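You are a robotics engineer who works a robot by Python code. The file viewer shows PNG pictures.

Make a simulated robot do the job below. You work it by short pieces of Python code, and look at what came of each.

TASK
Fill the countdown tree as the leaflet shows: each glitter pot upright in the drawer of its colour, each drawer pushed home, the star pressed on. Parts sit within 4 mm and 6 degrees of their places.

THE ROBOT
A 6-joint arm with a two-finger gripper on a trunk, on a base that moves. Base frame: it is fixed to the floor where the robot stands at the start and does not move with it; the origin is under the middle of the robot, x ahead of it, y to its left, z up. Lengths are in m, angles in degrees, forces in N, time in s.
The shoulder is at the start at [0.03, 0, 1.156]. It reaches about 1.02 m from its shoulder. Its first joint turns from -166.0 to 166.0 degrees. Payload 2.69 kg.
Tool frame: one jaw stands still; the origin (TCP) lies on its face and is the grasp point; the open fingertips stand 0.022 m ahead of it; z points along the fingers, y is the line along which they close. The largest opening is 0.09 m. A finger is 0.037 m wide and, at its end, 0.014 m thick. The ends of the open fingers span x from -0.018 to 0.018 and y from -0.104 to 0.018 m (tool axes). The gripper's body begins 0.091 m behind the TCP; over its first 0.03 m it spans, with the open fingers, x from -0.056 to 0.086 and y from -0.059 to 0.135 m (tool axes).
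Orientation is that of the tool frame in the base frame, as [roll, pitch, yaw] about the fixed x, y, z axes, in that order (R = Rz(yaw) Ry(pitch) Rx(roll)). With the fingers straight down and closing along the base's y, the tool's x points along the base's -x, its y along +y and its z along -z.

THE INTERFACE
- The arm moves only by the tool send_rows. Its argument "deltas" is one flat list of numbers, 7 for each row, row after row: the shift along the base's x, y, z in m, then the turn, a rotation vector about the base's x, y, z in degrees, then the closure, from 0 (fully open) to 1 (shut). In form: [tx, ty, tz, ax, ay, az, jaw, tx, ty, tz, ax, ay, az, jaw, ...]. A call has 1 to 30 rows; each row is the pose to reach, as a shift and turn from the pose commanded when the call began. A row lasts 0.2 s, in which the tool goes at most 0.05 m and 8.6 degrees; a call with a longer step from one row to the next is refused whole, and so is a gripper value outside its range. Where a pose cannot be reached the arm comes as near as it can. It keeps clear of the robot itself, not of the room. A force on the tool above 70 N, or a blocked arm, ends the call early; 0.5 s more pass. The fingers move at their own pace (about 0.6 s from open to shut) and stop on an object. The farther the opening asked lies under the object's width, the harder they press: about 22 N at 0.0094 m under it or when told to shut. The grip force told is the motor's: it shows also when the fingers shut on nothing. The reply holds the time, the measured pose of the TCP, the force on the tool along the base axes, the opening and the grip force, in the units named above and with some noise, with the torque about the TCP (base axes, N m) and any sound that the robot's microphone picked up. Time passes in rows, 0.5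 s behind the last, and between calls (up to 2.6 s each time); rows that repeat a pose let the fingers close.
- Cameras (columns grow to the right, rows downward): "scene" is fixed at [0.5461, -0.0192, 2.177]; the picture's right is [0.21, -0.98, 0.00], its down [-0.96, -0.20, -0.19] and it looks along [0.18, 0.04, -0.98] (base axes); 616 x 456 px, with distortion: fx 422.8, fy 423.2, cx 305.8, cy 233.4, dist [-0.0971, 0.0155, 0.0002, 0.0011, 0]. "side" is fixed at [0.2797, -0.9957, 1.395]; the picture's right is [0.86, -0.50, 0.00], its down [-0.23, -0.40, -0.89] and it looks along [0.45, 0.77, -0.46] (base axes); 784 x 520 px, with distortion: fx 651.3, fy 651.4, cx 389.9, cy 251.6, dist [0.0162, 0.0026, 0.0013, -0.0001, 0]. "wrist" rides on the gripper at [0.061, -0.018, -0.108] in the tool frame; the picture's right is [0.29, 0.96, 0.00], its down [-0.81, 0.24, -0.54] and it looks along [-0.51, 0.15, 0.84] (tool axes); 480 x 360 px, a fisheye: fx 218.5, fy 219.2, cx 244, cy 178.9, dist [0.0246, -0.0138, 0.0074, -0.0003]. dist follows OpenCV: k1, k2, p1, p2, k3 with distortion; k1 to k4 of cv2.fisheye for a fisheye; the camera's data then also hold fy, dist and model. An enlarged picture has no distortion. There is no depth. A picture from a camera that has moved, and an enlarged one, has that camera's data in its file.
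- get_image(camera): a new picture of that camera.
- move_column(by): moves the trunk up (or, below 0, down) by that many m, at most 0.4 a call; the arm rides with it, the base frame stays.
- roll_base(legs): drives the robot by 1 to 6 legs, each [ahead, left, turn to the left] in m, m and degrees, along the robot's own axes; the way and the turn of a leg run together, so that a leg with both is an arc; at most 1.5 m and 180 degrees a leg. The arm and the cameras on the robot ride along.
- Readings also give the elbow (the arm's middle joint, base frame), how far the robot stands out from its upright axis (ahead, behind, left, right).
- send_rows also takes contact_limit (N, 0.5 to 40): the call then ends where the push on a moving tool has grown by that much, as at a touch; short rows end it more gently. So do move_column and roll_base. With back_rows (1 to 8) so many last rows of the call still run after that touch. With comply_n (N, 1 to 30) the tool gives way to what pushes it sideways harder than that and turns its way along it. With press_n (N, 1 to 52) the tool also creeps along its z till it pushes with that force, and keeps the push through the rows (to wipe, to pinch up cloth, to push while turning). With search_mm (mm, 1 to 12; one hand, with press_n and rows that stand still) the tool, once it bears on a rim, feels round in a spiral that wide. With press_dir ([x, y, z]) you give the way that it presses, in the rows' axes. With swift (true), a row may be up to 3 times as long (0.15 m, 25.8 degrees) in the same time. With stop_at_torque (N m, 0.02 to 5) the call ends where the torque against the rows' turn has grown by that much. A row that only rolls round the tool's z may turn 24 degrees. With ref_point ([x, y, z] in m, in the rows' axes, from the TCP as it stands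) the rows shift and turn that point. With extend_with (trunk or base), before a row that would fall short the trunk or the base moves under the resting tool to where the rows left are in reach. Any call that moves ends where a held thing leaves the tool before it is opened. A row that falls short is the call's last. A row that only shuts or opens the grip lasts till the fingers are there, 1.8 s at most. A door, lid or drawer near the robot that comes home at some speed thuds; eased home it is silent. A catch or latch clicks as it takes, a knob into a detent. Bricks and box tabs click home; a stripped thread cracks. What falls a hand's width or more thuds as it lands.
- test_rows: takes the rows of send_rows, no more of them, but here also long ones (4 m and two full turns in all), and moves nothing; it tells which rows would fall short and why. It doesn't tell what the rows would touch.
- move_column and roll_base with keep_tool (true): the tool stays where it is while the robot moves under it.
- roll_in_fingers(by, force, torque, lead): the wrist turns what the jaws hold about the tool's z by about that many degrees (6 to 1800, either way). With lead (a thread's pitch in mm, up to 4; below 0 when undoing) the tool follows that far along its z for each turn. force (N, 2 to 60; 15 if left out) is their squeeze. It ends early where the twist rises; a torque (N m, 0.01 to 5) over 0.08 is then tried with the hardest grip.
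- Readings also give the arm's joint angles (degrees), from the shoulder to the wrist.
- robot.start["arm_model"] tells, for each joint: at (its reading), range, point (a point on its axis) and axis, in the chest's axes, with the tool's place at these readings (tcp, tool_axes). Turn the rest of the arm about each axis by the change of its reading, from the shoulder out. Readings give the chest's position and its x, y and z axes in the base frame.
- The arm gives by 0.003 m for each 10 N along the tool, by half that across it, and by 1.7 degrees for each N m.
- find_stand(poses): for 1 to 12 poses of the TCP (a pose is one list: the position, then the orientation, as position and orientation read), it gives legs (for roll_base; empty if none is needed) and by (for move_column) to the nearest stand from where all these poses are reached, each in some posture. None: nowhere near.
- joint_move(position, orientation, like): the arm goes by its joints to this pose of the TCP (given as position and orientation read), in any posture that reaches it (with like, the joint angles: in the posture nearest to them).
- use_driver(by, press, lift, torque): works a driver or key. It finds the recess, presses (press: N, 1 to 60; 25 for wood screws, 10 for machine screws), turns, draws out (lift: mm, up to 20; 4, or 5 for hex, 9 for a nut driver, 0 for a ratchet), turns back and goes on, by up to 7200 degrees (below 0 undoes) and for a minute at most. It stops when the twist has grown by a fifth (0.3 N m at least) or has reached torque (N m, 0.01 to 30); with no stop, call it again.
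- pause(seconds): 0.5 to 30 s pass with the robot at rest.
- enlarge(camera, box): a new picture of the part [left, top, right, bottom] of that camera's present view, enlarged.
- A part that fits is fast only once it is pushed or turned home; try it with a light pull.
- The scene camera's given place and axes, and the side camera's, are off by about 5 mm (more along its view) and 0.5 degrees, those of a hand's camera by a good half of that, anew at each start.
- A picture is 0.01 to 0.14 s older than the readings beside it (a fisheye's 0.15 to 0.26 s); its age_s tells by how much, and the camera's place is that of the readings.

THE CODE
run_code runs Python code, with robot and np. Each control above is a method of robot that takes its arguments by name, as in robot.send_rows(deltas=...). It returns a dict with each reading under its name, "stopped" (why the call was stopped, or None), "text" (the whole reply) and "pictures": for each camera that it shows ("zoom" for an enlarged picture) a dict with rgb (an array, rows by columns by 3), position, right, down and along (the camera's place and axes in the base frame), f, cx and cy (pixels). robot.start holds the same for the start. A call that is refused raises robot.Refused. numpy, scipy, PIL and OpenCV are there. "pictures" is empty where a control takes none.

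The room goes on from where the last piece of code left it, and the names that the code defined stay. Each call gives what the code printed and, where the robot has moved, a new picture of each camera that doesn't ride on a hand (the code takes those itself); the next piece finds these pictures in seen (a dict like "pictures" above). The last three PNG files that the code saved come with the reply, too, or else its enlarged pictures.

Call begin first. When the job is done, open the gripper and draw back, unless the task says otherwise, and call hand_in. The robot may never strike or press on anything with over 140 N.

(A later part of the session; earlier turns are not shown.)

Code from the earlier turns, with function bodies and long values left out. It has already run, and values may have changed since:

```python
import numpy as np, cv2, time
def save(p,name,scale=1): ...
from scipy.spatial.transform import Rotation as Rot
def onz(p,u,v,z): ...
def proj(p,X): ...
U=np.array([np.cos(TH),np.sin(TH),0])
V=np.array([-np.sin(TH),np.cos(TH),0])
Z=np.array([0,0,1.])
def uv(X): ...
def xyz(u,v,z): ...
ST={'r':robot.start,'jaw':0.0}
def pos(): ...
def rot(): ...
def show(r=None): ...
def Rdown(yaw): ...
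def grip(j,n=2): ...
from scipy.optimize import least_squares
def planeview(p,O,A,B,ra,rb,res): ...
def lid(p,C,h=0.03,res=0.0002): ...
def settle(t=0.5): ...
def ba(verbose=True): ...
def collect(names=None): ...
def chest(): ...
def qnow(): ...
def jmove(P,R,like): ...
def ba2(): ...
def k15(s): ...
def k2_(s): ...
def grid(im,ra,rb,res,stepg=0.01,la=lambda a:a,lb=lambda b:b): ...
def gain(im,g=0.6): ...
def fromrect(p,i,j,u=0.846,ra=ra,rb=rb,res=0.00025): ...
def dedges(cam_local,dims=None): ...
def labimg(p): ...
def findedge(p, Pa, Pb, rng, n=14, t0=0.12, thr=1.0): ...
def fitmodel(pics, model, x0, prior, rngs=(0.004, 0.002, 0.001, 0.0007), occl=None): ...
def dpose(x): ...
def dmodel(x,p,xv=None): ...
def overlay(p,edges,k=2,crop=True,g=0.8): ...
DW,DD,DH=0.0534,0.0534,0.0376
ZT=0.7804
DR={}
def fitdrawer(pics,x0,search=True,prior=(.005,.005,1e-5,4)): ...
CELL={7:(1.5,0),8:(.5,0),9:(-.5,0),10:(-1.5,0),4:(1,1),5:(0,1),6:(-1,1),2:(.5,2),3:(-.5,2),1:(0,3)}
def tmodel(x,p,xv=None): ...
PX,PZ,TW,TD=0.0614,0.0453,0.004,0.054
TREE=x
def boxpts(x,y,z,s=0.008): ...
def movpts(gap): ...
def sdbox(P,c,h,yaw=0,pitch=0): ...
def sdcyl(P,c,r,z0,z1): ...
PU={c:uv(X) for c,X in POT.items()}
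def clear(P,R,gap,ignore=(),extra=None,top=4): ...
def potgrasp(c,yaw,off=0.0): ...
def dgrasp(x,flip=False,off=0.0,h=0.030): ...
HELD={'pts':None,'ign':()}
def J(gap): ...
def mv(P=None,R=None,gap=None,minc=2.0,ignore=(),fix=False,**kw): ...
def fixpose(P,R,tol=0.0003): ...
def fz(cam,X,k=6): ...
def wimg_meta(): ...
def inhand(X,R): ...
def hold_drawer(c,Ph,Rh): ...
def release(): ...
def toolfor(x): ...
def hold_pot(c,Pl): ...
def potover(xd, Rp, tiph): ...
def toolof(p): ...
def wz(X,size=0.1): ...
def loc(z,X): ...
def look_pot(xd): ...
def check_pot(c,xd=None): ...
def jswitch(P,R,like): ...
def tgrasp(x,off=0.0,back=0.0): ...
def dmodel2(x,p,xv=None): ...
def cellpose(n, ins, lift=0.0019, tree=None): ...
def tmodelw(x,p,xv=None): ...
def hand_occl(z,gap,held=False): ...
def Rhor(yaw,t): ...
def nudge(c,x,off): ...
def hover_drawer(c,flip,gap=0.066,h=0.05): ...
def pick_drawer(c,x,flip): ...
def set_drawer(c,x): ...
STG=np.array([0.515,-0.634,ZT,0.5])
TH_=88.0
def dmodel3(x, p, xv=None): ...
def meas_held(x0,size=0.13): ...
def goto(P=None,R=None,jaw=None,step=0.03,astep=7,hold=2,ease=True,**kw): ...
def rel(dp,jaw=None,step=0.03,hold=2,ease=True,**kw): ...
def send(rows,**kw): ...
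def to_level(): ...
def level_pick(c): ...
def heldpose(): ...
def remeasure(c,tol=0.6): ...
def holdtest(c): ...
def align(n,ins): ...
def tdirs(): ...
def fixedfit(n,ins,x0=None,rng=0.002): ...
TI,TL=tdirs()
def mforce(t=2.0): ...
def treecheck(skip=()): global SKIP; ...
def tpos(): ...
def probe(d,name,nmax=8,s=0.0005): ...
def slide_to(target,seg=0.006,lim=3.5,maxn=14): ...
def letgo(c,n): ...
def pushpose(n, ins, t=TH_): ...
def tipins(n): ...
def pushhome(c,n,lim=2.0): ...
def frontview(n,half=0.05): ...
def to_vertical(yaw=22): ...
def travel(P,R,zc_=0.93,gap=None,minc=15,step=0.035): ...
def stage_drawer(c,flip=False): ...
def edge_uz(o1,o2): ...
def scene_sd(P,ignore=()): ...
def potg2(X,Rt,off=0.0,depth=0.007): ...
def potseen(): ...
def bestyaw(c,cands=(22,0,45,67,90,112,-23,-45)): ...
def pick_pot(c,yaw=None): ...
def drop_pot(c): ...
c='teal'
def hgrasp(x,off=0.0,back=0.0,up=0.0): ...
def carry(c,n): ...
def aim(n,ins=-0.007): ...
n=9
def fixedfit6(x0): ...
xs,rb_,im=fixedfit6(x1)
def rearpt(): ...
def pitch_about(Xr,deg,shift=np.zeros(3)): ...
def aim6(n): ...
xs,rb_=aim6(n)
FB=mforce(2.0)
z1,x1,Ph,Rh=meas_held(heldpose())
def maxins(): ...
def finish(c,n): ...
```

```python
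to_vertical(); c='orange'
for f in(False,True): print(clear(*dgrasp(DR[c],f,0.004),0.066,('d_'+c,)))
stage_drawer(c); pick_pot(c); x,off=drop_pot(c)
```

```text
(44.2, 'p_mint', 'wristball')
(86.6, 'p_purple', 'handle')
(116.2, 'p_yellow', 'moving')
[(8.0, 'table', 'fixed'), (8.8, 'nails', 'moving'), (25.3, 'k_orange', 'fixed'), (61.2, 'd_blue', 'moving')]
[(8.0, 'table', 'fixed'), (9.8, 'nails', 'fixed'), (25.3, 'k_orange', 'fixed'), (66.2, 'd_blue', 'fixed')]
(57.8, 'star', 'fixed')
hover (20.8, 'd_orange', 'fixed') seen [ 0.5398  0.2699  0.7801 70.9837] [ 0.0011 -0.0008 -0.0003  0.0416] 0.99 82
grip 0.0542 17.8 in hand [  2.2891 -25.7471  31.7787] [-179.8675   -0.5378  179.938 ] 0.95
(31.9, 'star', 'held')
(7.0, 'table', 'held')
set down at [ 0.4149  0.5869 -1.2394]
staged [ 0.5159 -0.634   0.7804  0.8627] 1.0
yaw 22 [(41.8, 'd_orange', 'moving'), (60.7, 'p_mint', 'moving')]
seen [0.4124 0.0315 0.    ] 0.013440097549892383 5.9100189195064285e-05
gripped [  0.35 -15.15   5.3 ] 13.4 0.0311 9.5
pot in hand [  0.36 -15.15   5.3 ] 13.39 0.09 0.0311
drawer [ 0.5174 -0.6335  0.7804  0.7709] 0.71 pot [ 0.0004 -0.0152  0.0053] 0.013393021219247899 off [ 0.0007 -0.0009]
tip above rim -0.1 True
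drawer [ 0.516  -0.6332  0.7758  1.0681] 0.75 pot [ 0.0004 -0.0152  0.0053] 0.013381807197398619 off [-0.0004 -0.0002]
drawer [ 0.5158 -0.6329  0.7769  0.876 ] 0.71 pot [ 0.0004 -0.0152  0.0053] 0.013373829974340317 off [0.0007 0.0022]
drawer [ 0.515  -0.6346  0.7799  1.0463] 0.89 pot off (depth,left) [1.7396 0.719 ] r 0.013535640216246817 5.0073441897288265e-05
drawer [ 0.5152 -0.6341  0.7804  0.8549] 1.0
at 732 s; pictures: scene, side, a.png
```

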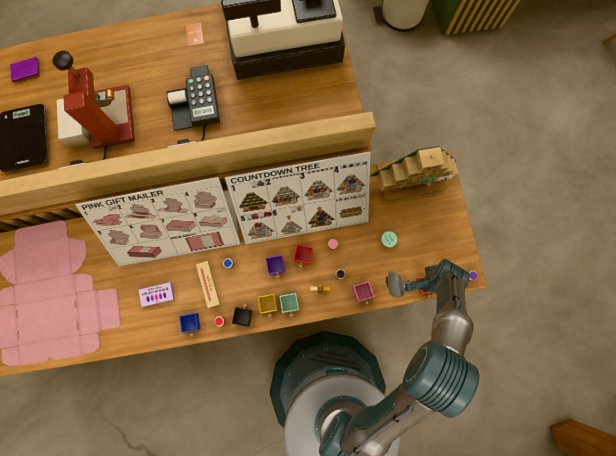

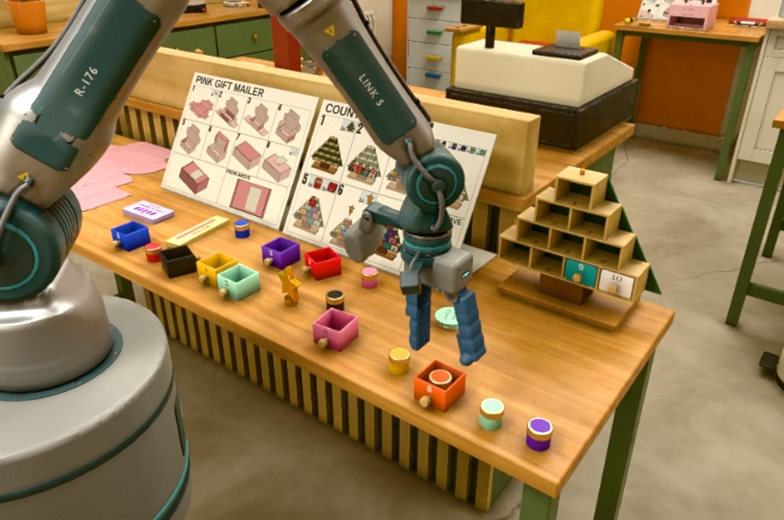

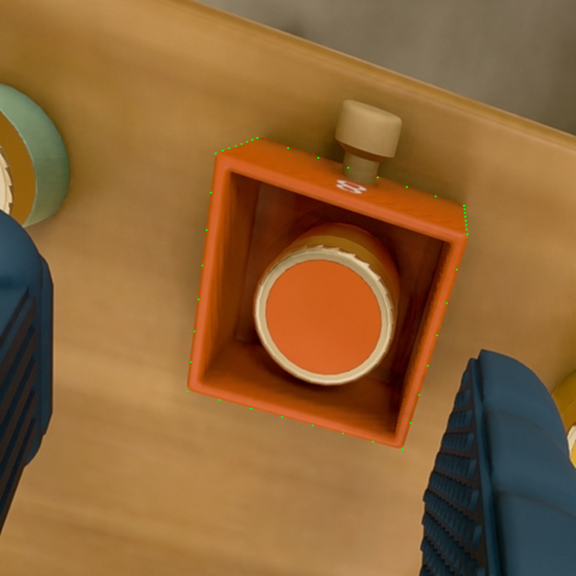

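```python
def look_pot(xd):
    z=wz(xyz(*xd[:3])+[0,0,0.04],0.13); hz=hand_occl(z,0.031,True)
    x,q,info=fitmodel([z],dmodel3,xd,[.003,.003,1e-5,0.1],occl=hz); Xh=z['tool'][0]+z['tool'][1].apply(HELD['P']); a2,ra_,ea,ia=lid(z,Xh)
    print('drawer',x,round(q,2),sum(i[2] for i in info),'pot',loc(z,a2),'off',(uv(a2)-x[:3])[:2])
    return z,x,a2
def hgrasp(x,off=0.0,back=0.0,up=0.0):
    X,R=dpose(x[:4]); Rt=Rhor(22+x[3],TH_)
    return X+R.apply([-DD/2+0.0005-back,-DW/2-off,0.0275+up]),Rt
def level_pick(c):
    xd=DR[c]; ig=('d_'+c,'k_'+c)
    mv(*hgrasp(xd,0.004,0.045,0.05),gap=0.066,minc=10)
    mv(*hgrasp(xd,0.004,0.035),step=0.015)
    z=wz(xyz(*xd[:3])+[0,0,0.02],0.13)
    x,q,info=fitmodel([z],dmodel3,xd,[.003,.003,.002,0.5],occl=hand_occl(z,0.066)); print('seen',x-xd,round(q,2),sum(i[2] for i in info))
    if np.abs((x-xd)[:3]).max()>0.004 or q<0.6: save(overlay(z,dmodel3(x,z),crop=False),'a.png'); raise Exception('check fit')
    xg=(x+xd)/2; xg[1]=x[1]; xg[3]=xd[3]
    mv(*hgrasp(xg,0.004),ignore=ig,step=0.01,contact_limit=4,minc=1)
    want=np.array([-0.0262,-0.0272,0.0278])
    for k in range(3):
        z=wz(xyz(*xd[:3])+[0,0,0.02],0.13)
        x,q,info=fitmodel([z],dmodel3,xg,[.003,.003,.003,0.5],occl=hand_occl(z,0.066)); e=loc(z,dpose(x)[0])-want; print(' before grip',np.round(e*1000,1),round(q,2))
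        if q<0.6 or np.abs(e).max()>0.007: save(overlay(z,dmodel3(x,z),crop=False),'a.png'); raise Exception('check fit')
        if abs(e[0])<0.0012 and abs(e[1])<0.001 and abs(e[2])<0.0008: break
        rel(rot().apply(e),step=0.002)
    grip(J(0.057)); grip(J(0.043),3)
    rel([0,0,0.004],step=0.002); settle(1.5)
    z1,x1,Ph,Rh=meas_held(xg+[0,0,0.004,0]); hold_drawer(c,Ph,Rh)
    if not 0.052<ST['r']['finger_gap']<0.0545 or abs(x1[4])>1.5: raise Exception('check grip')
    return z1,x1
n=8; to_level(); level_pick(c); holdtest(c); z=carry(c,n); xs,rb_=aim6(n); z=remeasure(c); FB=mforce(2.0); print(FB,tpos(),maxins())
save(z,'a.png',1.3)
```

```text
(47.3, 'd_orange', 'fixed')
(103.9, 'd_orange', 'fixed')
(104.3, 'd_orange', 'moving')
seen [-0.0021  0.0005 -0.0013 -0.4749] 0.96 97
 before grip [-0.5 -1.3 -0.2] 0.99
 before grip [ 0.2 -0.2 -0.1] 1.0
held [ 0.516  -0.635   0.7832  0.8334 -0.1739 -0.091 ] 0.98 60 gap 0.0534 in hand [-26.08 -26.04  28.54] [-0.03 -0.45  0.02]
held [ 0.5167 -0.6347  0.7831  0.7777 -0.1594 -0.1548] 0.98 61 gap 0.0534 in hand [-26.08 -26.01  28.51] [-0.09 -0.43 -0.04]
held [ 0.5153 -0.6341  0.8577  0.8239 -0.2223 -0.1702] 1.0 60 gap 0.0534 in hand [-25.95 -25.95  28.27] [-0.1  -0.49  0.09]
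(21.1, 'p_purple', 'handle')
(7.0, 'tree0', 'held')
held [ 0.8124 -0.6327  0.842   1.1219  0.4005  0.1403] 0.98 61 gap 0.0534 in hand [-25.85 -25.98  27.96] [ 0.02 -0.48  0.36]
fixed cams [ 0.8121 -0.634   0.8427  1.1528  0.4769  0.1031] 0.8 rear bottom edge (in,left,up) [-5.3   1.38  2.9 ]
fixed cams [ 0.8114 -0.6352  0.841   1.1308  0.4653  0.1169] 0.81 rear bottom edge (in,left,up) [-5.98  0.18  1.25]
held [ 0.8108 -0.6348  0.8394  1.2063  0.3286  0.1272] 1.0 60 gap 0.0534 in hand [-25.88 -26.01  28.02] [ 0.04 -0.51  0.41]
[-0.25 -0.06 -0.46] [-7.58 -0.85  1.28  0.63  0.29  0.12] 0.03049907732750623
at 770 s; pictures: scene, side, b.png, a.png
```

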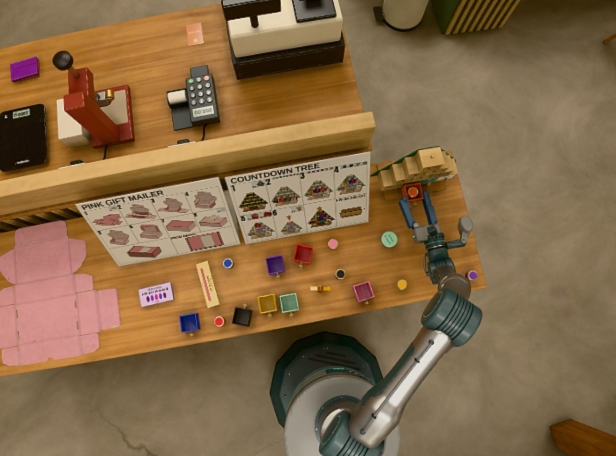

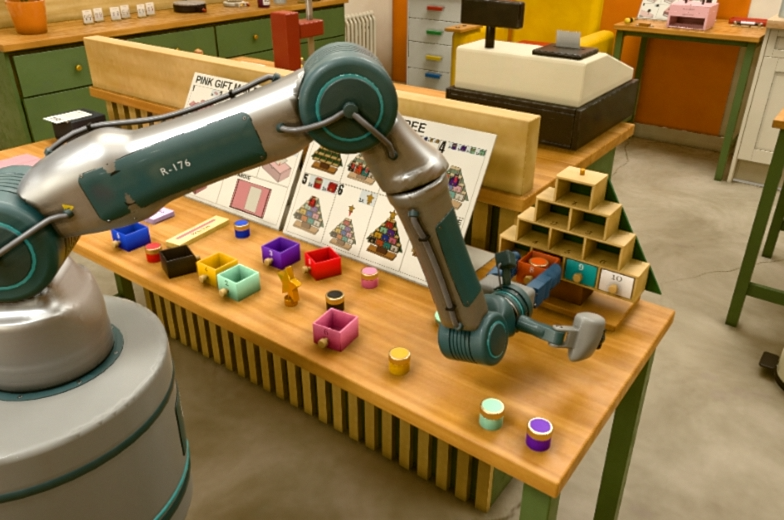

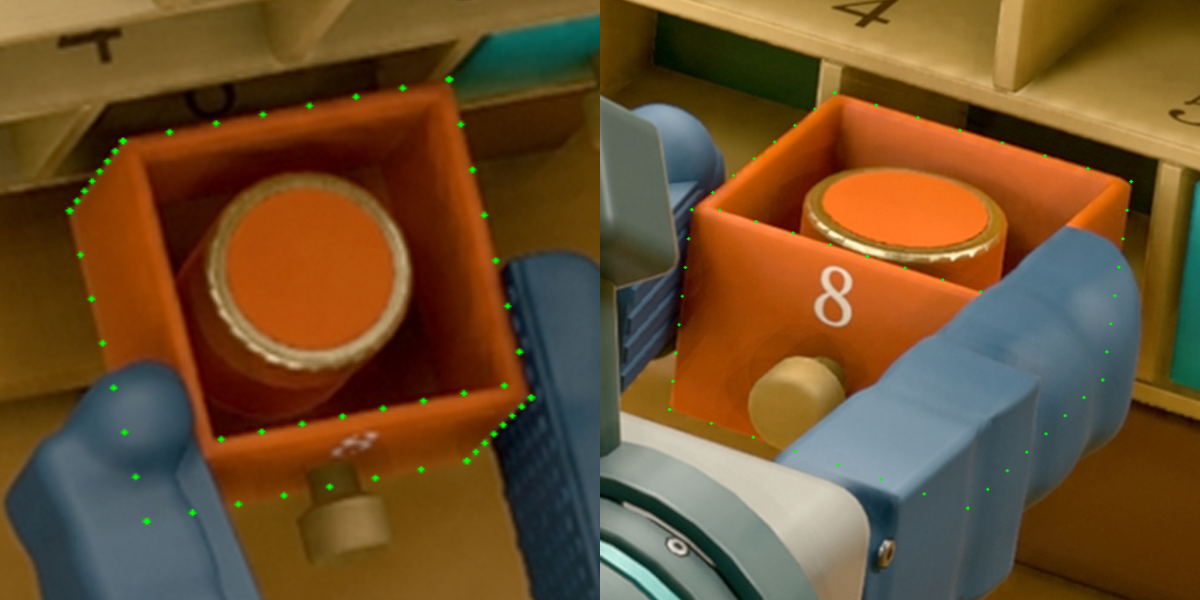

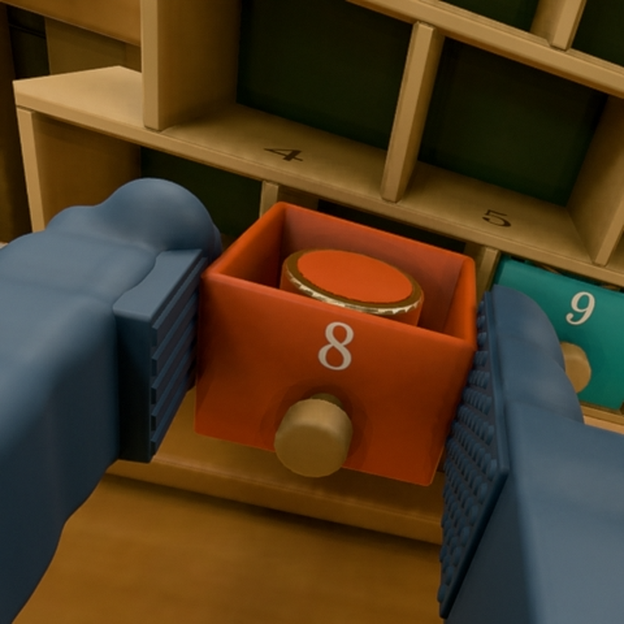

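```python
def pot_off(xs):
    X,R=dpose(xs); Xl=X+R.apply([0,0,0.0332]); out=[]
    for cam in('scene','side'):
        a,ra_,ea,ia=lid(fz(cam,Xl),Xl)
        if a is not None: out.append((cam,np.round(R.inv().apply(a-X)[:2]*1000,1),round(ra_*1000,1),round(ea*1000,2)))
    print('pot offset',out); return out
pot_off(xs)
slide_to(maxins()-0.0035); finish(c,n)
```

```text
pot offset [('scene', array([1.3, 1.2]), np.float64(13.4), np.float64(0.14)), ('side', array([3.3, 2.4]), np.float64(13.3), np.float64(0.16))]
[-0.16 -1.76  0.58  0.63  0.29  0.11] [0.31 0.08 0.  ] 0.0534 
[ 5.92 -1.59  1.04  0.53  0.09  0.05] [-0.46 -1.99  2.45] 0.0534 
[ 9.7  -2.4   1.32  0.63  0.39  0.1 ] [ 0.4   0.66 -0.4 ] 0.0534 
[16.59 -2.21  2.03  0.63  0.39  0.12] [ 0.12  0.25 -0.17] 0.0534 
[23.85 -1.48  0.37  0.63  0.09  0.11] [-0.08  0.14  1.65] 0.0534 
[25.94 -1.38  1.83  0.53  0.29  0.02] [-0.18 -0.96 -0.87] 0.0534 
fixed cams: drawer vs plan [ 0.2342 -0.7933 -2.5259 -0.2974] 0.51
ins 27.8
first push to 50.7 [0.35 0.04 0.47] None
second push to 52.6 [0.05 0.09 0.41] stopped in row 13: the force on the tool changed by as much as was asked; the commanded pose now lies on the row's line, as far along as the tool got
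tree moved by [ 0.2132  0.0242 -0.1563 -0.036 ] 0.55
at 808 s; pictures: scene, side, a.png, b.png
```

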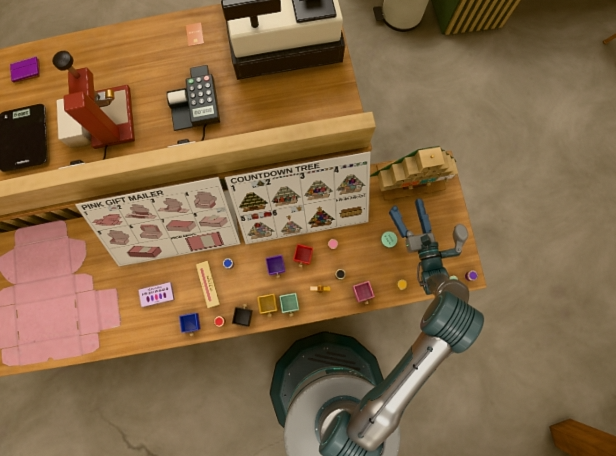

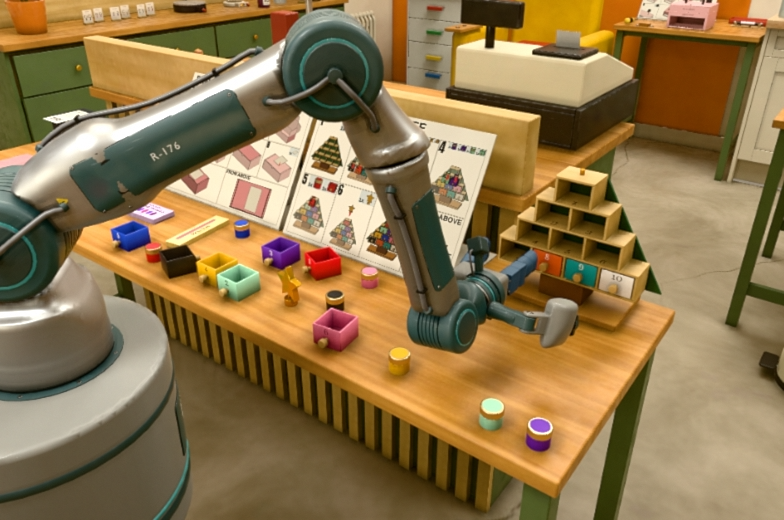

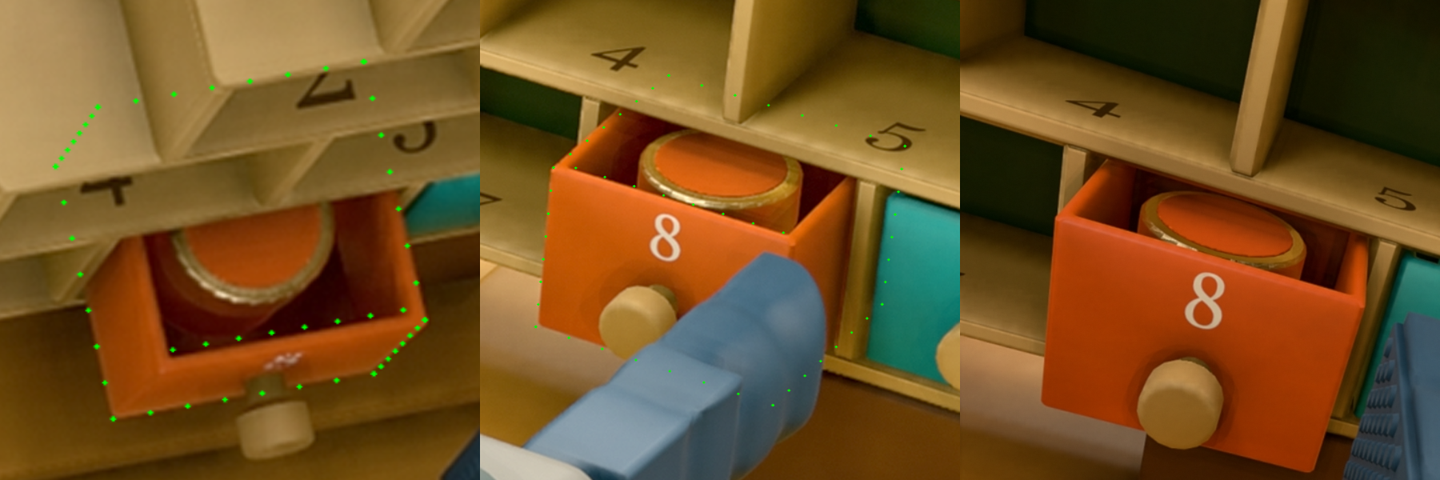

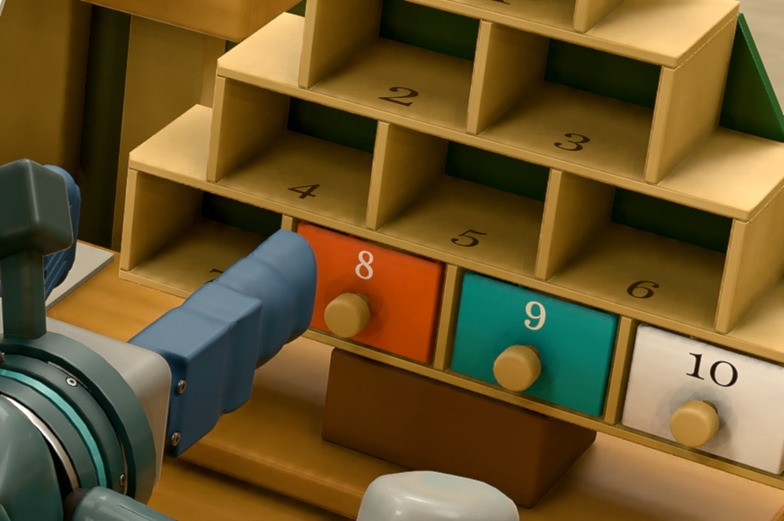

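```python
to_vertical(); c='black'
def dgrasp2(x,ang,off=0.0,h=0.030,dx=0.0):
    R=Rdown(22+x[3]+ang); return xyz(x[0],x[1],x[2]+h)+R.apply([dx,DW/2+off,0]),R
for cc_ in('black','yellow','mint','purple','red','pink'):
    for ang in(0,180):
        for dx in(-0.006,0,0.006):
            print(cc_,ang,dx,clear(*dgrasp2(DR[cc_],ang,0.003,0.032,dx),0.061,('d_'+cc_,'table'),top=2))
p=fz('scene',xyz(0.55,-0.08,0.8),4); ra_=(-0.12,0.28); rb2=(-0.72,-0.45)
save(grid(planeview(p,xyz(0,0,0.815),-V,-U,ra_,rb2,0.0004),ra_,rb2,0.0004,0.02),'a.png')
```

```text
(62.9, 'k_orange', 'fixed')
(89.3, 'p_mint', 'handle')
(115.1, 'p_yellow', 'moving')
black 0 -0.006 [(-0.4, 'p_red', 'moving'), (12.8, 'd_yellow', 'fixed')]
black 0 0 [(2.6, 'p_red', 'moving'), (8.2, 'd_yellow', 'fixed')]
black 0 0.006 [(5.7, 'd_yellow', 'fixed'), (6.9, 'p_red', 'moving')]
black 180 -0.006 [(0.9, 'd_yellow', 'moving'), (10.5, 'p_red', 'fixed')]
black 180 0 [(5.2, 'd_yellow', 'moving'), (6.9, 'p_red', 'fixed')]
black 180 0.006 [(4.5, 'p_red', 'fixed'), (10.4, 'd_yellow', 'moving')]
yellow 0 -0.006 [(-10.9, 'd_mint', 'moving'), (2.9, 'd_black', 'fixed')]
yellow 0 0 [(-10.9, 'd_mint', 'moving'), (3.2, 'd_black', 'fixed')]
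yellow 0 0.006 [(-10.9, 'd_mint', 'moving'), (2.8, 'd_black', 'fixed')]
yellow 180 -0.006 [(-6.2, 'd_mint', 'fixed'), (-0.9, 'd_black', 'moving')]
yellow 180 0 [(-6.1, 'd_mint', 'fixed'), (-1.7, 'd_black', 'moving')]
yellow 180 0.006 [(-6.1, 'd_mint', 'fixed'), (-0.2, 'd_black', 'moving')]
mint 0 -0.006 [(-6.1, 'd_yellow', 'fixed'), (14.3, 'k_yellow', 'fixed')]
mint 0 0 [(-6.2, 'd_yellow', 'fixed'), (13.0, 'k_yellow', 'fixed')]
mint 0 0.006 [(-6.1, 'd_yellow', 'fixed'), (12.9, 'k_yellow', 'fixed')]
mint 180 -0.006 [(-10.3, 'd_yellow', 'moving'), (9.7, 'k_yellow', 'moving')]
mint 180 0 [(-10.3, 'd_yellow', 'moving'), (9.7, 'k_yellow', 'moving')]
mint 180 0.006 [(-10.3, 'd_yellow', 'moving'), (11.4, 'k_yellow', 'moving')]
purple 0 -0.006 [(5.8, 'd_red', 'moving'), (19.2, 'k_red', 'moving')]
purple 0 0 [(5.8, 'd_red', 'moving'), (17.2, 'k_red', 'moving')]
purple 0 0.006 [(5.7, 'd_red', 'moving'), (17.0, 'k_red', 'moving')]
purple 180 -0.006 [(10.9, 'd_red', 'fixed'), (21.1, 'k_purple', 'moving')]
purple 180 0 [(10.9, 'd_red', 'fixed'), (21.5, 'k_red', 'fixed')]
purple 180 0.006 [(11.0, 'd_red', 'fixed'), (23.1, 'k_red', 'fixed')]
red 0 -0.006 [(8.4, 'leafCD', 'handle'), (19.8, 'd_purple', 'fixed')]
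red 0 0 [(13.2, 'leafCD', 'handle'), (17.3, 'd_purple', 'fixed')]
red 0 0.006 [(14.7, 'd_purple', 'fixed'), (18.0, 'leafCD', 'handle')]
red 180 -0.006 [(10.0, 'd_purple', 'moving'), (21.1, 'k_red', 'moving')]
red 180 0 [(12.6, 'd_purple', 'moving'), (23.0, 'k_red', 'moving')]
red 180 0.006 [(15.4, 'd_purple', 'moving'), (26.1, 'k_red', 'moving')]
pink 0 -0.006 [(26.1, 'k_pink', 'moving'), (36.4, 'star', 'handle')]
pink 0 0 [(23.0, 'k_pink', 'moving'), (36.4, 'star', 'handle')]
pink 0 0.006 [(21.1, 'k_pink', 'moving'), (36.4, 'star', 'handle')]
pink 180 -0.006 [(21.1, 'k_pink', 'moving'), (44.6, 'p_black', 'moving')]
pink 180 0 [(23.0, 'k_pink', 'moving'), (38.6, 'p_black', 'moving')]
pink 180 0.006 [(26.1, 'k_pink', 'moving'), (32.6, 'p_black', 'moving')]
at 815 s; pictures: scene, side, a.png
```

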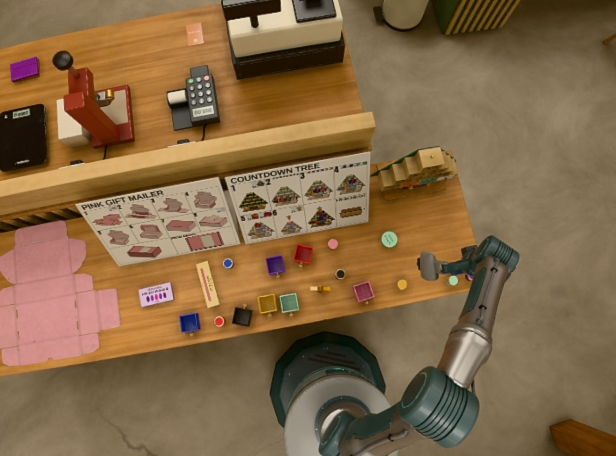

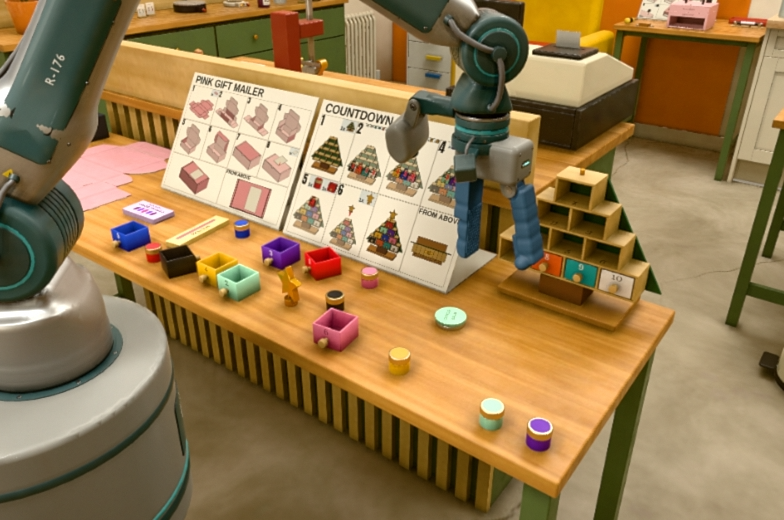

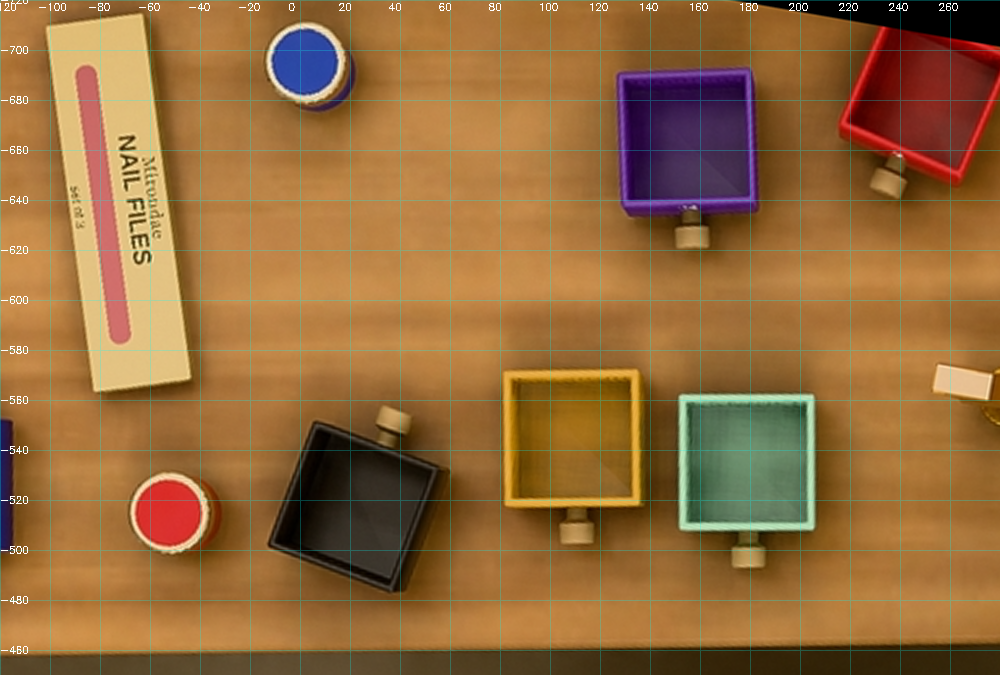

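```python
def pick_drawer2(c,ang,gap=0.066,off=0.004,dx=0.0,h=0.030,minc=3):
    ig=('d_'+c,'k_'+c); Pg,Rg=dgrasp2(DR[c],ang,off,h,dx); print(travel(Pg,Rg,gap=gap))
    mv(np.r_[Pg[:2],ZT+DH+0.022+0.012],Rg,gap=gap,minc=5,step=0.02)
    z=wz(xyz(*DR[c][:3])+[0,0,0.02],0.13)
    x,q,info=fitmodel([z],dmodel,DR[c],[.003,.003,.0005,1.5],occl=hand_occl(z,gap)); print('seen',x-DR[c],round(q,2),sum(i[2] for i in info))
    save(overlay(z,dmodel(x,z),crop=False),'c.png',0.6)
    if np.abs((x-DR[c])[:2]).max()>0.004 or q<0.55: raise Exception('check fit')
    x[2]=ZT; Pg,Rg=dgrasp2(x,ang,off,h,dx)
    mv(np.r_[Pg[:2],pos()[2]],Rg,ignore=ig,minc=minc)
    print(mv(Pg,Rg,ignore=ig,step=0.008,contact_limit=3,minc=minc))
    rel(Rg.apply([0,0.0008-off,0]),step=0.002)
    grip(J(0.057)); grip(J(0.046),3); settle()
    if not 0.051<ST['r']['finger_gap']<0.056: show(); raise Exception('bad grip')
    z=wz(xyz(*x[:3])+[0,0,0.02],0.13)
    x2,q,info=fitmodel([z],dmodel,x,[.003,.003,.0005,1],occl=hand_occl(z,0.054)); X,R=dpose(x2)
    Ph=loc(z,X); Ph[2]=(Ph[2]+pos()[2]-ZT)/2; Rh=z['tool'][1].inv()*R; print('grip',ST['r']['finger_gap'],ST['r']['grasp_force'],'in hand',Ph*1000,Rh.as_euler('xyz',degrees=True),round(q,2))
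    hold_drawer(c,Ph,Rh); rel([0,0,0.012],step=0.005); rel([0,0,0.035],step=0.01)
def to_stage(c):
    Pp,Rp=toolfor(STG); print(travel(Pp,Rp,0.915,step=0.025)); set_drawer(c,STG)
    x,q,info=fitdrawer([fz('side',xyz(*STG[:3])+[0,0,0.02])],STG); print('staged',x,round(q,2)); DR[c]=x
pick_drawer2(c,180,0.061,0.003,0.002); to_stage(c); show()
save(fz('side',xyz(*STG[:3])+[0,0,0.03],4),'a.png')
```

```text
(58.1, 'star', 'fixed')
seen [-0.0002 -0.0011 -0.0001  0.6739] 0.86 84
(6.1, 'd_yellow', 'moving')
grip 0.0542 18.1 in hand [ -3.0508 -25.7757  30.2474] [179.7955   0.3018  -0.4269] 0.74
STOPPED stopped in row 2: the held thing left the tool; the commanded pose is now the measured one
uvz [0.5244 0.0027 0.9128] ori [-179.8, 0.2, -177.8] F [0.5, 0.1, 0.3] gap 0.0455 grip 0.1 q [-59.0, 24.8, 0.0, 118.3, -0.4, 36.9, 57.5] stop stopped in row 2: the held thing left the tool; the commanded pose is now the measured one []
Traceback (most recent call last):
  File "code66", line 22, in <module>
    pick_drawer2(c,180,0.061,0.003,0.002); to_stage(c); show()
                                           ~~~~~~~~^^^
  File "code66", line 20, in to_stage
    Pp,Rp=toolfor(STG); print(travel(Pp,Rp,0.915,step=0.025)); set_drawer(c,STG)
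                              ~~~~~~^^^^^^^^^^^^^^^^^^^^^^^^
  File "code51", line 11, in travel
    mv(xyz(max(0.57,a[0]+t*(b[0]-a[0])),-0.27,zc_),Rm,gap=gap,minc=minc,step=step)
    ~~^^^^^^^^^^^^^^^^^^^^^^^^^^^^^^^^^^^^^^^^^^^^^^^^^^^^^^^^^^^^^^^^^^^^^^^^^^^^
  File "code24", line 13, in mv
    if r['stopped']: show(); raise Exception('stopped: '+str(r['stopped']))
                             ^^^^^^^^^^^^^^^^^^^^^^^^^^^^^^^^^^^^^^^^^^^^^^
Exception: stopped: stopped in row 2: the held thing left the tool; the commanded pose is now the measured one
at 837 s; pictures: scene, side, c.png
```

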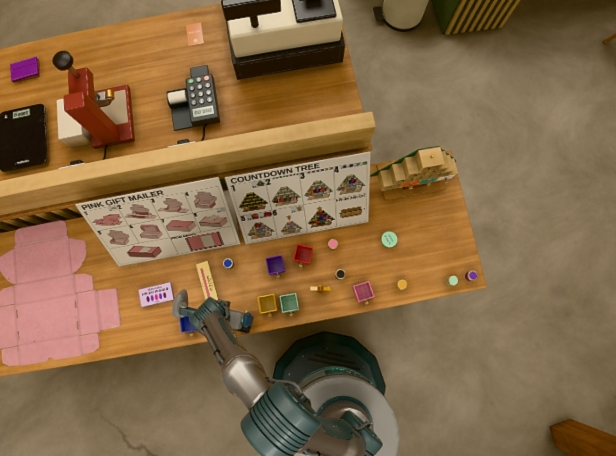

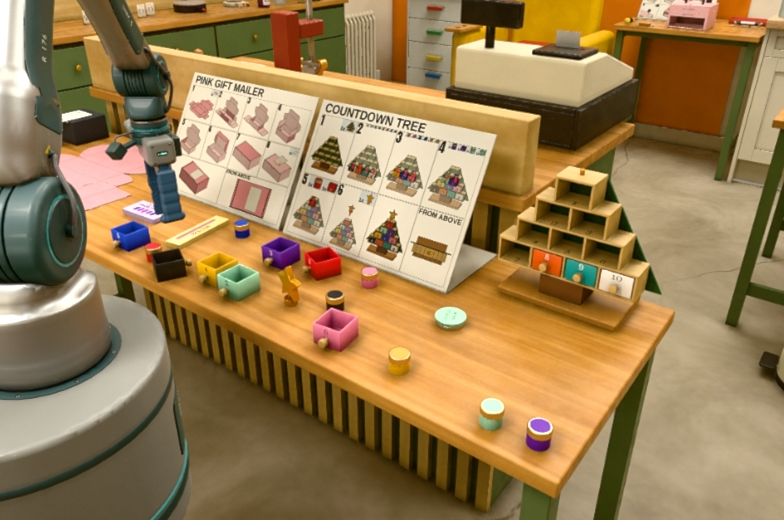

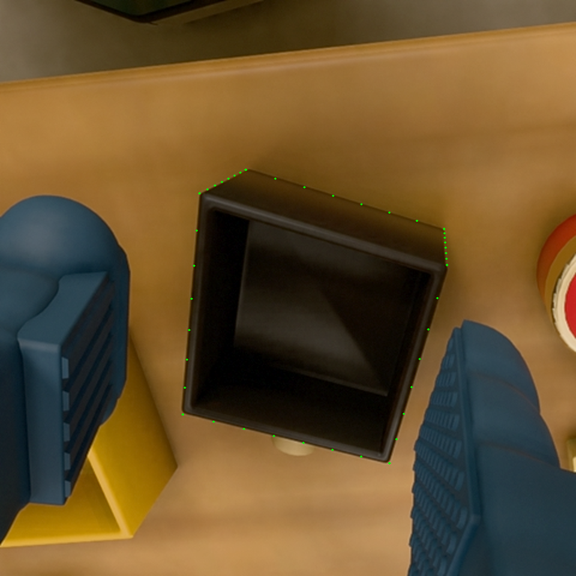

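```python
print(ST['r']['text']); release()
X=xyz(0.50,-0.02,0.80); s=fz('side',X,6); save(s,'a.png')
z=wz(X,0.25); save(z,'b.png',2)
best=None
for yaw in (130,145,160,175):
    for du,dv in ((0.495,-0.015),(0.485,-0.015),(0.495,-0.025),(0.495,-0.005)):
        x,q,info=fitmodel([s,z],dmodel,[du,dv,ZT,yaw],[.006,.006,1e-5,8],rngs=(0.006,0.003,0.0015,0.001)); n_=sum(i[2] for i in info)
        if best is None or q*n_>best[0]: best=(q*n_,x,q)
print(best); x=best[1]; save(np.hstack([overlay(p,dmodel(x,p),crop=600) for p in(s,z)]),'c.png')
```

```text
clock: 836.7
position: [0.4852, 0.1989, 0.9128]
orientation: [-179.8, 0.2, -177.8]
force: [0.5, 0.1, 0.3]
moment: [-0.05, 0.0, 0.01]
finger_gap: 0.0455
grasp_force: 0.1
joint angles: [-59.0, 24.8, 0.0, 118.3, -0.4, 36.9, 57.5]
elbow: [0.3507, -0.0235, 1.4252]
joints allow a turn about the tool's z of: [110.0, -230.0]
trunk travel left (down, up): [-0.145, 0.395]
robot x, y, heading: [0.2157, -0.2007, 0.2]
stands out: [0.336, 0.27, 0.545, 0.27]
chest position: [0.2178, -0.1986, 1.0757]
chest axes: [[1.0, 0.0057, -0.0016], [-0.0057, 1.0, -0.0022], [0.0016, 0.0022, 1.0]]
stopped in row 2: the held thing left the tool; the commanded pose is now the measured one
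Traceback (most recent call last):
  File "code67", line 8, in <module>
    x,q,info=fitmodel([s,z],dmodel,[du,dv,ZT,yaw],[.006,.006,1e-5,8],rngs=(0.006,0.003,0.0015,0.001)); n_=sum(i[2] for i in info)
             ~~~~~~~~^^^^^^^^^^^^^^^^^^^^^^^^^^^^^^^^^^^^^^^^^^^^^^^^^^^^^^^^^^^^^^^^^^^^^^^^^^^^^^^^
  File "code21", line 51, in fitmodel
    e=res(x,True); info=[(m[0],m[1],len(o),float(np.round(np.median(o)*1000,2))) for m,o in zip(M,e)]
  File "code21", line 47, in res
    a,b=ED[ip][nm]; out.append((proj(pics[ip],a+ts[:,None]*(b-a))-px)@nn/sc)
        ~~~~~~^^^^
KeyError: 'x+y+'
at 837 s; pictures: a.png, b.png
```

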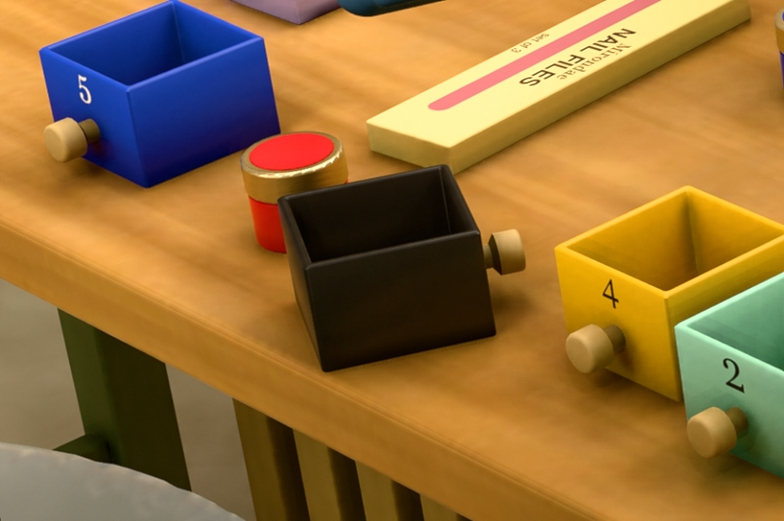

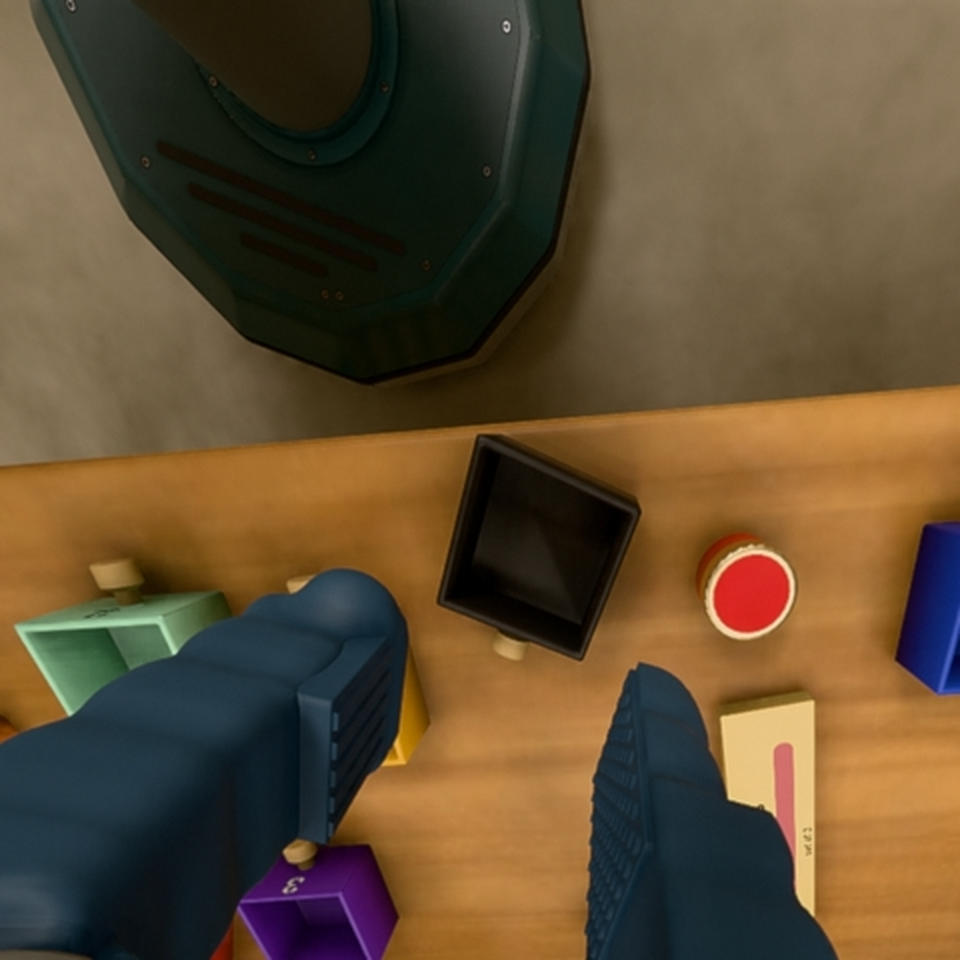

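```python
def fitmodel(pics,model,x0,prior,rngs=(0.004,0.002,0.001,0.0007),occl=None):
    x=np.array(x0,float); x0=x.copy(); prior=np.array(prior,float)
    for rng in rngs:
        M=[]; xv=x.copy()
        for ip,p in enumerate(pics):
            for Pa,Pb,nm in model(x,p):
                f=findedge(p,Pa,Pb,rng)
                if occl: f=[a for a in f if not occl(p,Pa+a[0]*(Pb-Pa))]
                if f: M.append((ip,nm,np.array([a[0] for a in f]),np.array([a[1] for a in f]),f[0][2],f[0][3]))
        def res(y,raw=False):
            out=[]; ED=[{nm:(a,b) for a,b,nm in model(y,p,xv)} for p in pics]
            for ip,nm,ts,px,nn,sc in M:
                a,b=ED[ip][nm]; out.append((proj(pics[ip],a+ts[:,None]*(b-a))-px)@nn/sc)
            if raw: return out
            return np.concatenate([o/0.0002 for o in out]+[(y-x0)/prior])
        s=least_squares(res,x,loss='cauchy',f_scale=max(1.0,rng/0.001),x_scale=prior); x=s.x
    e=res(x,True); info=[(m[0],m[1],len(o),float(np.round(np.median(o)*1000,2))) for m,o in zip(M,e)]
    al=np.concatenate(e) if e else np.ones(1); return x,float((np.abs(al)<0.0003).mean()),info
cs_=[uv(onz(z,*k2_(p_),0.818)) for p_ in [(480,437),(640,512),(583,660),(438,604)]]; print(cs_)
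m=np.mean(cs_,0); d_=(cs_[0]+cs_[1]-cs_[2]-cs_[3]); yaw=np.degrees(np.arctan2(d_[1],d_[0]))
x,q,info=fitmodel([s,z],dmodel,[m[0],m[1],ZT,yaw],[.004,.004,1e-5,4]); print(x,q); DR['black']=x
save(np.hstack([overlay(p,dmodel(x,p),crop=500) for p in(s,z)]),'c.png')
for cc_ in('yellow','mint','blue'):
    xx,q,_=fitdrawer([fz('side',xyz(*DR[cc_][:3])+[0,0,0.02])],DR[cc_],False); print(cc_,(xx-DR[cc_])*[1000,1000,1000,1],q)
a,ra_,ea,_=lid(wz(xyz(*PU['red']),0.08),xyz(*PU['red'])); print('red pot',(uv(a)-PU['red'])*1000)
for ang in(0,180): print(clear(*dgrasp2(x,ang,0.003,0.03,0),0.061,('d_black','table'),top=2))
```

```text
[array([ 0.4624, -0.0315,  0.818 ]), array([0.485 , 0.0149, 0.818 ]), array([ 0.5314, -0.0068,  0.818 ]), array([ 0.5091, -0.0544,  0.818 ])]
[  0.4973  -0.0201   0.7802 154.3733] 0.922077922077922
yellow [-0.0115 -0.0981 -0.0004  0.0362] 0.9066666666666666
mint [-0.027  -0.0259 -0.0003 -0.0796] 1.0
blue [-0.7226 -0.6577 -0.0005 -1.4083] 0.9642857142857143
red pot [-0.7474 -0.2396  0.    ]
[(3.2, 'p_red', 'moving'), (22.8, 'k_black', 'moving')]
[(8.4, 'p_red', 'fixed'), (22.8, 'k_black', 'moving')]
at 837 s; pictures: c.png
```

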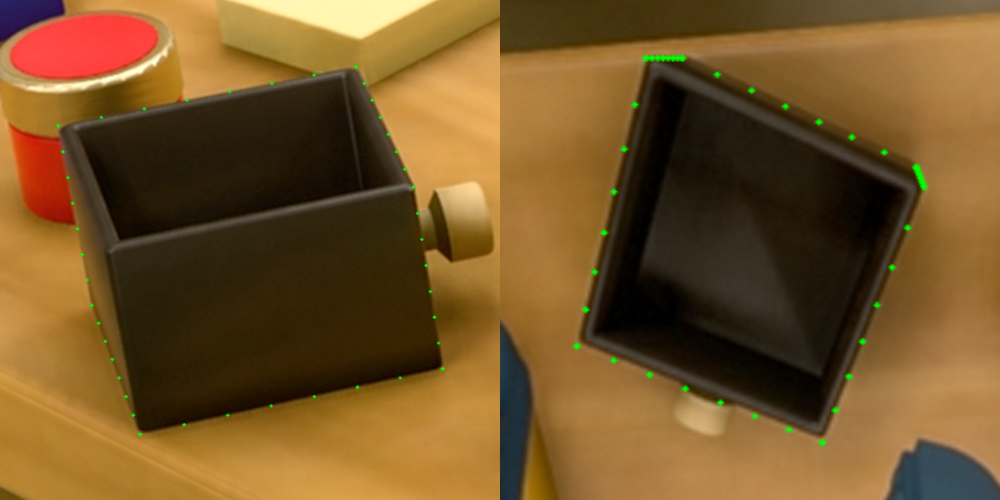

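```python
LOG=[]
def upd(r):
    if 'position' in r: ST['r']=r; LOG.append((r['clock'],r['finger_gap'],r['grasp_force'],tuple(np.round(uv(r['position']),4)),r['stopped']))
    return r
def vmeas():
    h=heldpose(); z=wz(dpose(h)[0]+[0,0,0.02],0.13)
    x2,q,info=fitmodel([z],dmodel,h,[.003,.003,.003,1,2,1],occl=hand_occl(z,0.054)); X,R=dpose(x2)
    Ph=loc(z,X); Rh=z['tool'][1].inv()*R; print('t',ST['r']['clock'],'gap',ST['r']['finger_gap'],ST['r']['grasp_force'],'in hand',np.round(Ph*1000,2),np.round((Rh*HELD['R'].inv()).as_rotvec(degrees=True),2),round(q,2)); return z,Ph,Rh
def grasp_v(c,ang,gap=0.066,off=0.004,dx=0.0,h=0.027,minc=3,ask=0.051):
    ig=('d_'+c,'k_'+c); Pg,Rg=dgrasp2(DR[c],ang,off,h,dx); print(travel(Pg,Rg,0.91,gap=gap))
    mv(np.r_[Pg[:2],ZT+DH+0.022+0.012],Rg,gap=gap,minc=5,step=0.02)
    z=wz(xyz(*DR[c][:3])+[0,0,0.02],0.13)
    x,q,info=fitmodel([z],dmodel,DR[c],[.003,.003,.0005,1.5],occl=hand_occl(z,gap)); print('seen',x-DR[c],round(q,2),sum(i[2] for i in info))
    if np.abs((x-DR[c])[:2]).max()>0.004 or q<0.55: save(overlay(z,dmodel(x,z),crop=False),'c.png',0.6); raise Exception('check fit')
    x[2]=ZT; Pg,Rg=dgrasp2(x,ang,off,h,dx)
    mv(np.r_[Pg[:2],pos()[2]],Rg,ignore=ig,minc=minc)
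    print(mv(Pg,Rg,ignore=ig,step=0.008,contact_limit=3,minc=minc))
    rel(Rg.apply([0,0.0008-off,0]),step=0.002)
    grip(J(0.058)); grip(J(ask),3)
    if not 0.051<ST['r']['finger_gap']<0.0565: show(); raise Exception('bad grip')
    z=wz(xyz(*x[:3])+[0,0,0.02],0.13)
    x2,q,info=fitmodel([z],dmodel,x,[.003,.003,.0005,1],occl=hand_occl(z,0.054)); X,R=dpose(x2)
    Ph=loc(z,X); Ph[2]=(Ph[2]+pos()[2]-ZT)/2; Rh=z['tool'][1].inv()*R; print('grip',ST['r']['finger_gap'],ST['r']['grasp_force'],'in hand',Ph*1000,Rh.as_euler('xyz',degrees=True),round(q,2))
    hold_drawer(c,Ph,Rh)
c='black'; grasp_v(c,180,0.061,0.003,0.0,0.028,ask=0.052)
rel([0,0,0.005],step=0.003); vmeas()
for tgt in ([0.505,-0.025,ZT+0.005,178],[0.63,-0.028,ZT+0.005,180]):
    print(mv(*toolfor(np.array(tgt)),step=0.012,minc=2)); z,_,_=vmeas()
save(z,'a.png')
```

```text
(70.3, 'd_black', 'fixed')
seen [-0.0011 -0.0002 -0.0004  0.5353] 0.8 84
(6.0, 'table', 'fixed')
grip 0.0551 7.2 in hand [ -2.163  -26.093   26.7686] [179.59    -0.1264  -1.0126] 0.87
t 846.7 gap 0.0551 7.0 in hand [ -1.53 -25.62  27.13] [-1.1   1.91 -0.37] 0.84
(3.5, 'd_yellow', 'moving')
t 848.6 gap 0.0551 7.6 in hand [ -1.52 -25.61  27.14] [-0.65  2.08  0.1 ] 0.84
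(2.1, 'd_yellow', 'moving')
t 852.4 gap 0.055 7.6 in hand [ -1.67 -25.85  27.32] [-0.4   2.17  0.48] 0.9
at 852 s; pictures: scene, side, a.png
```

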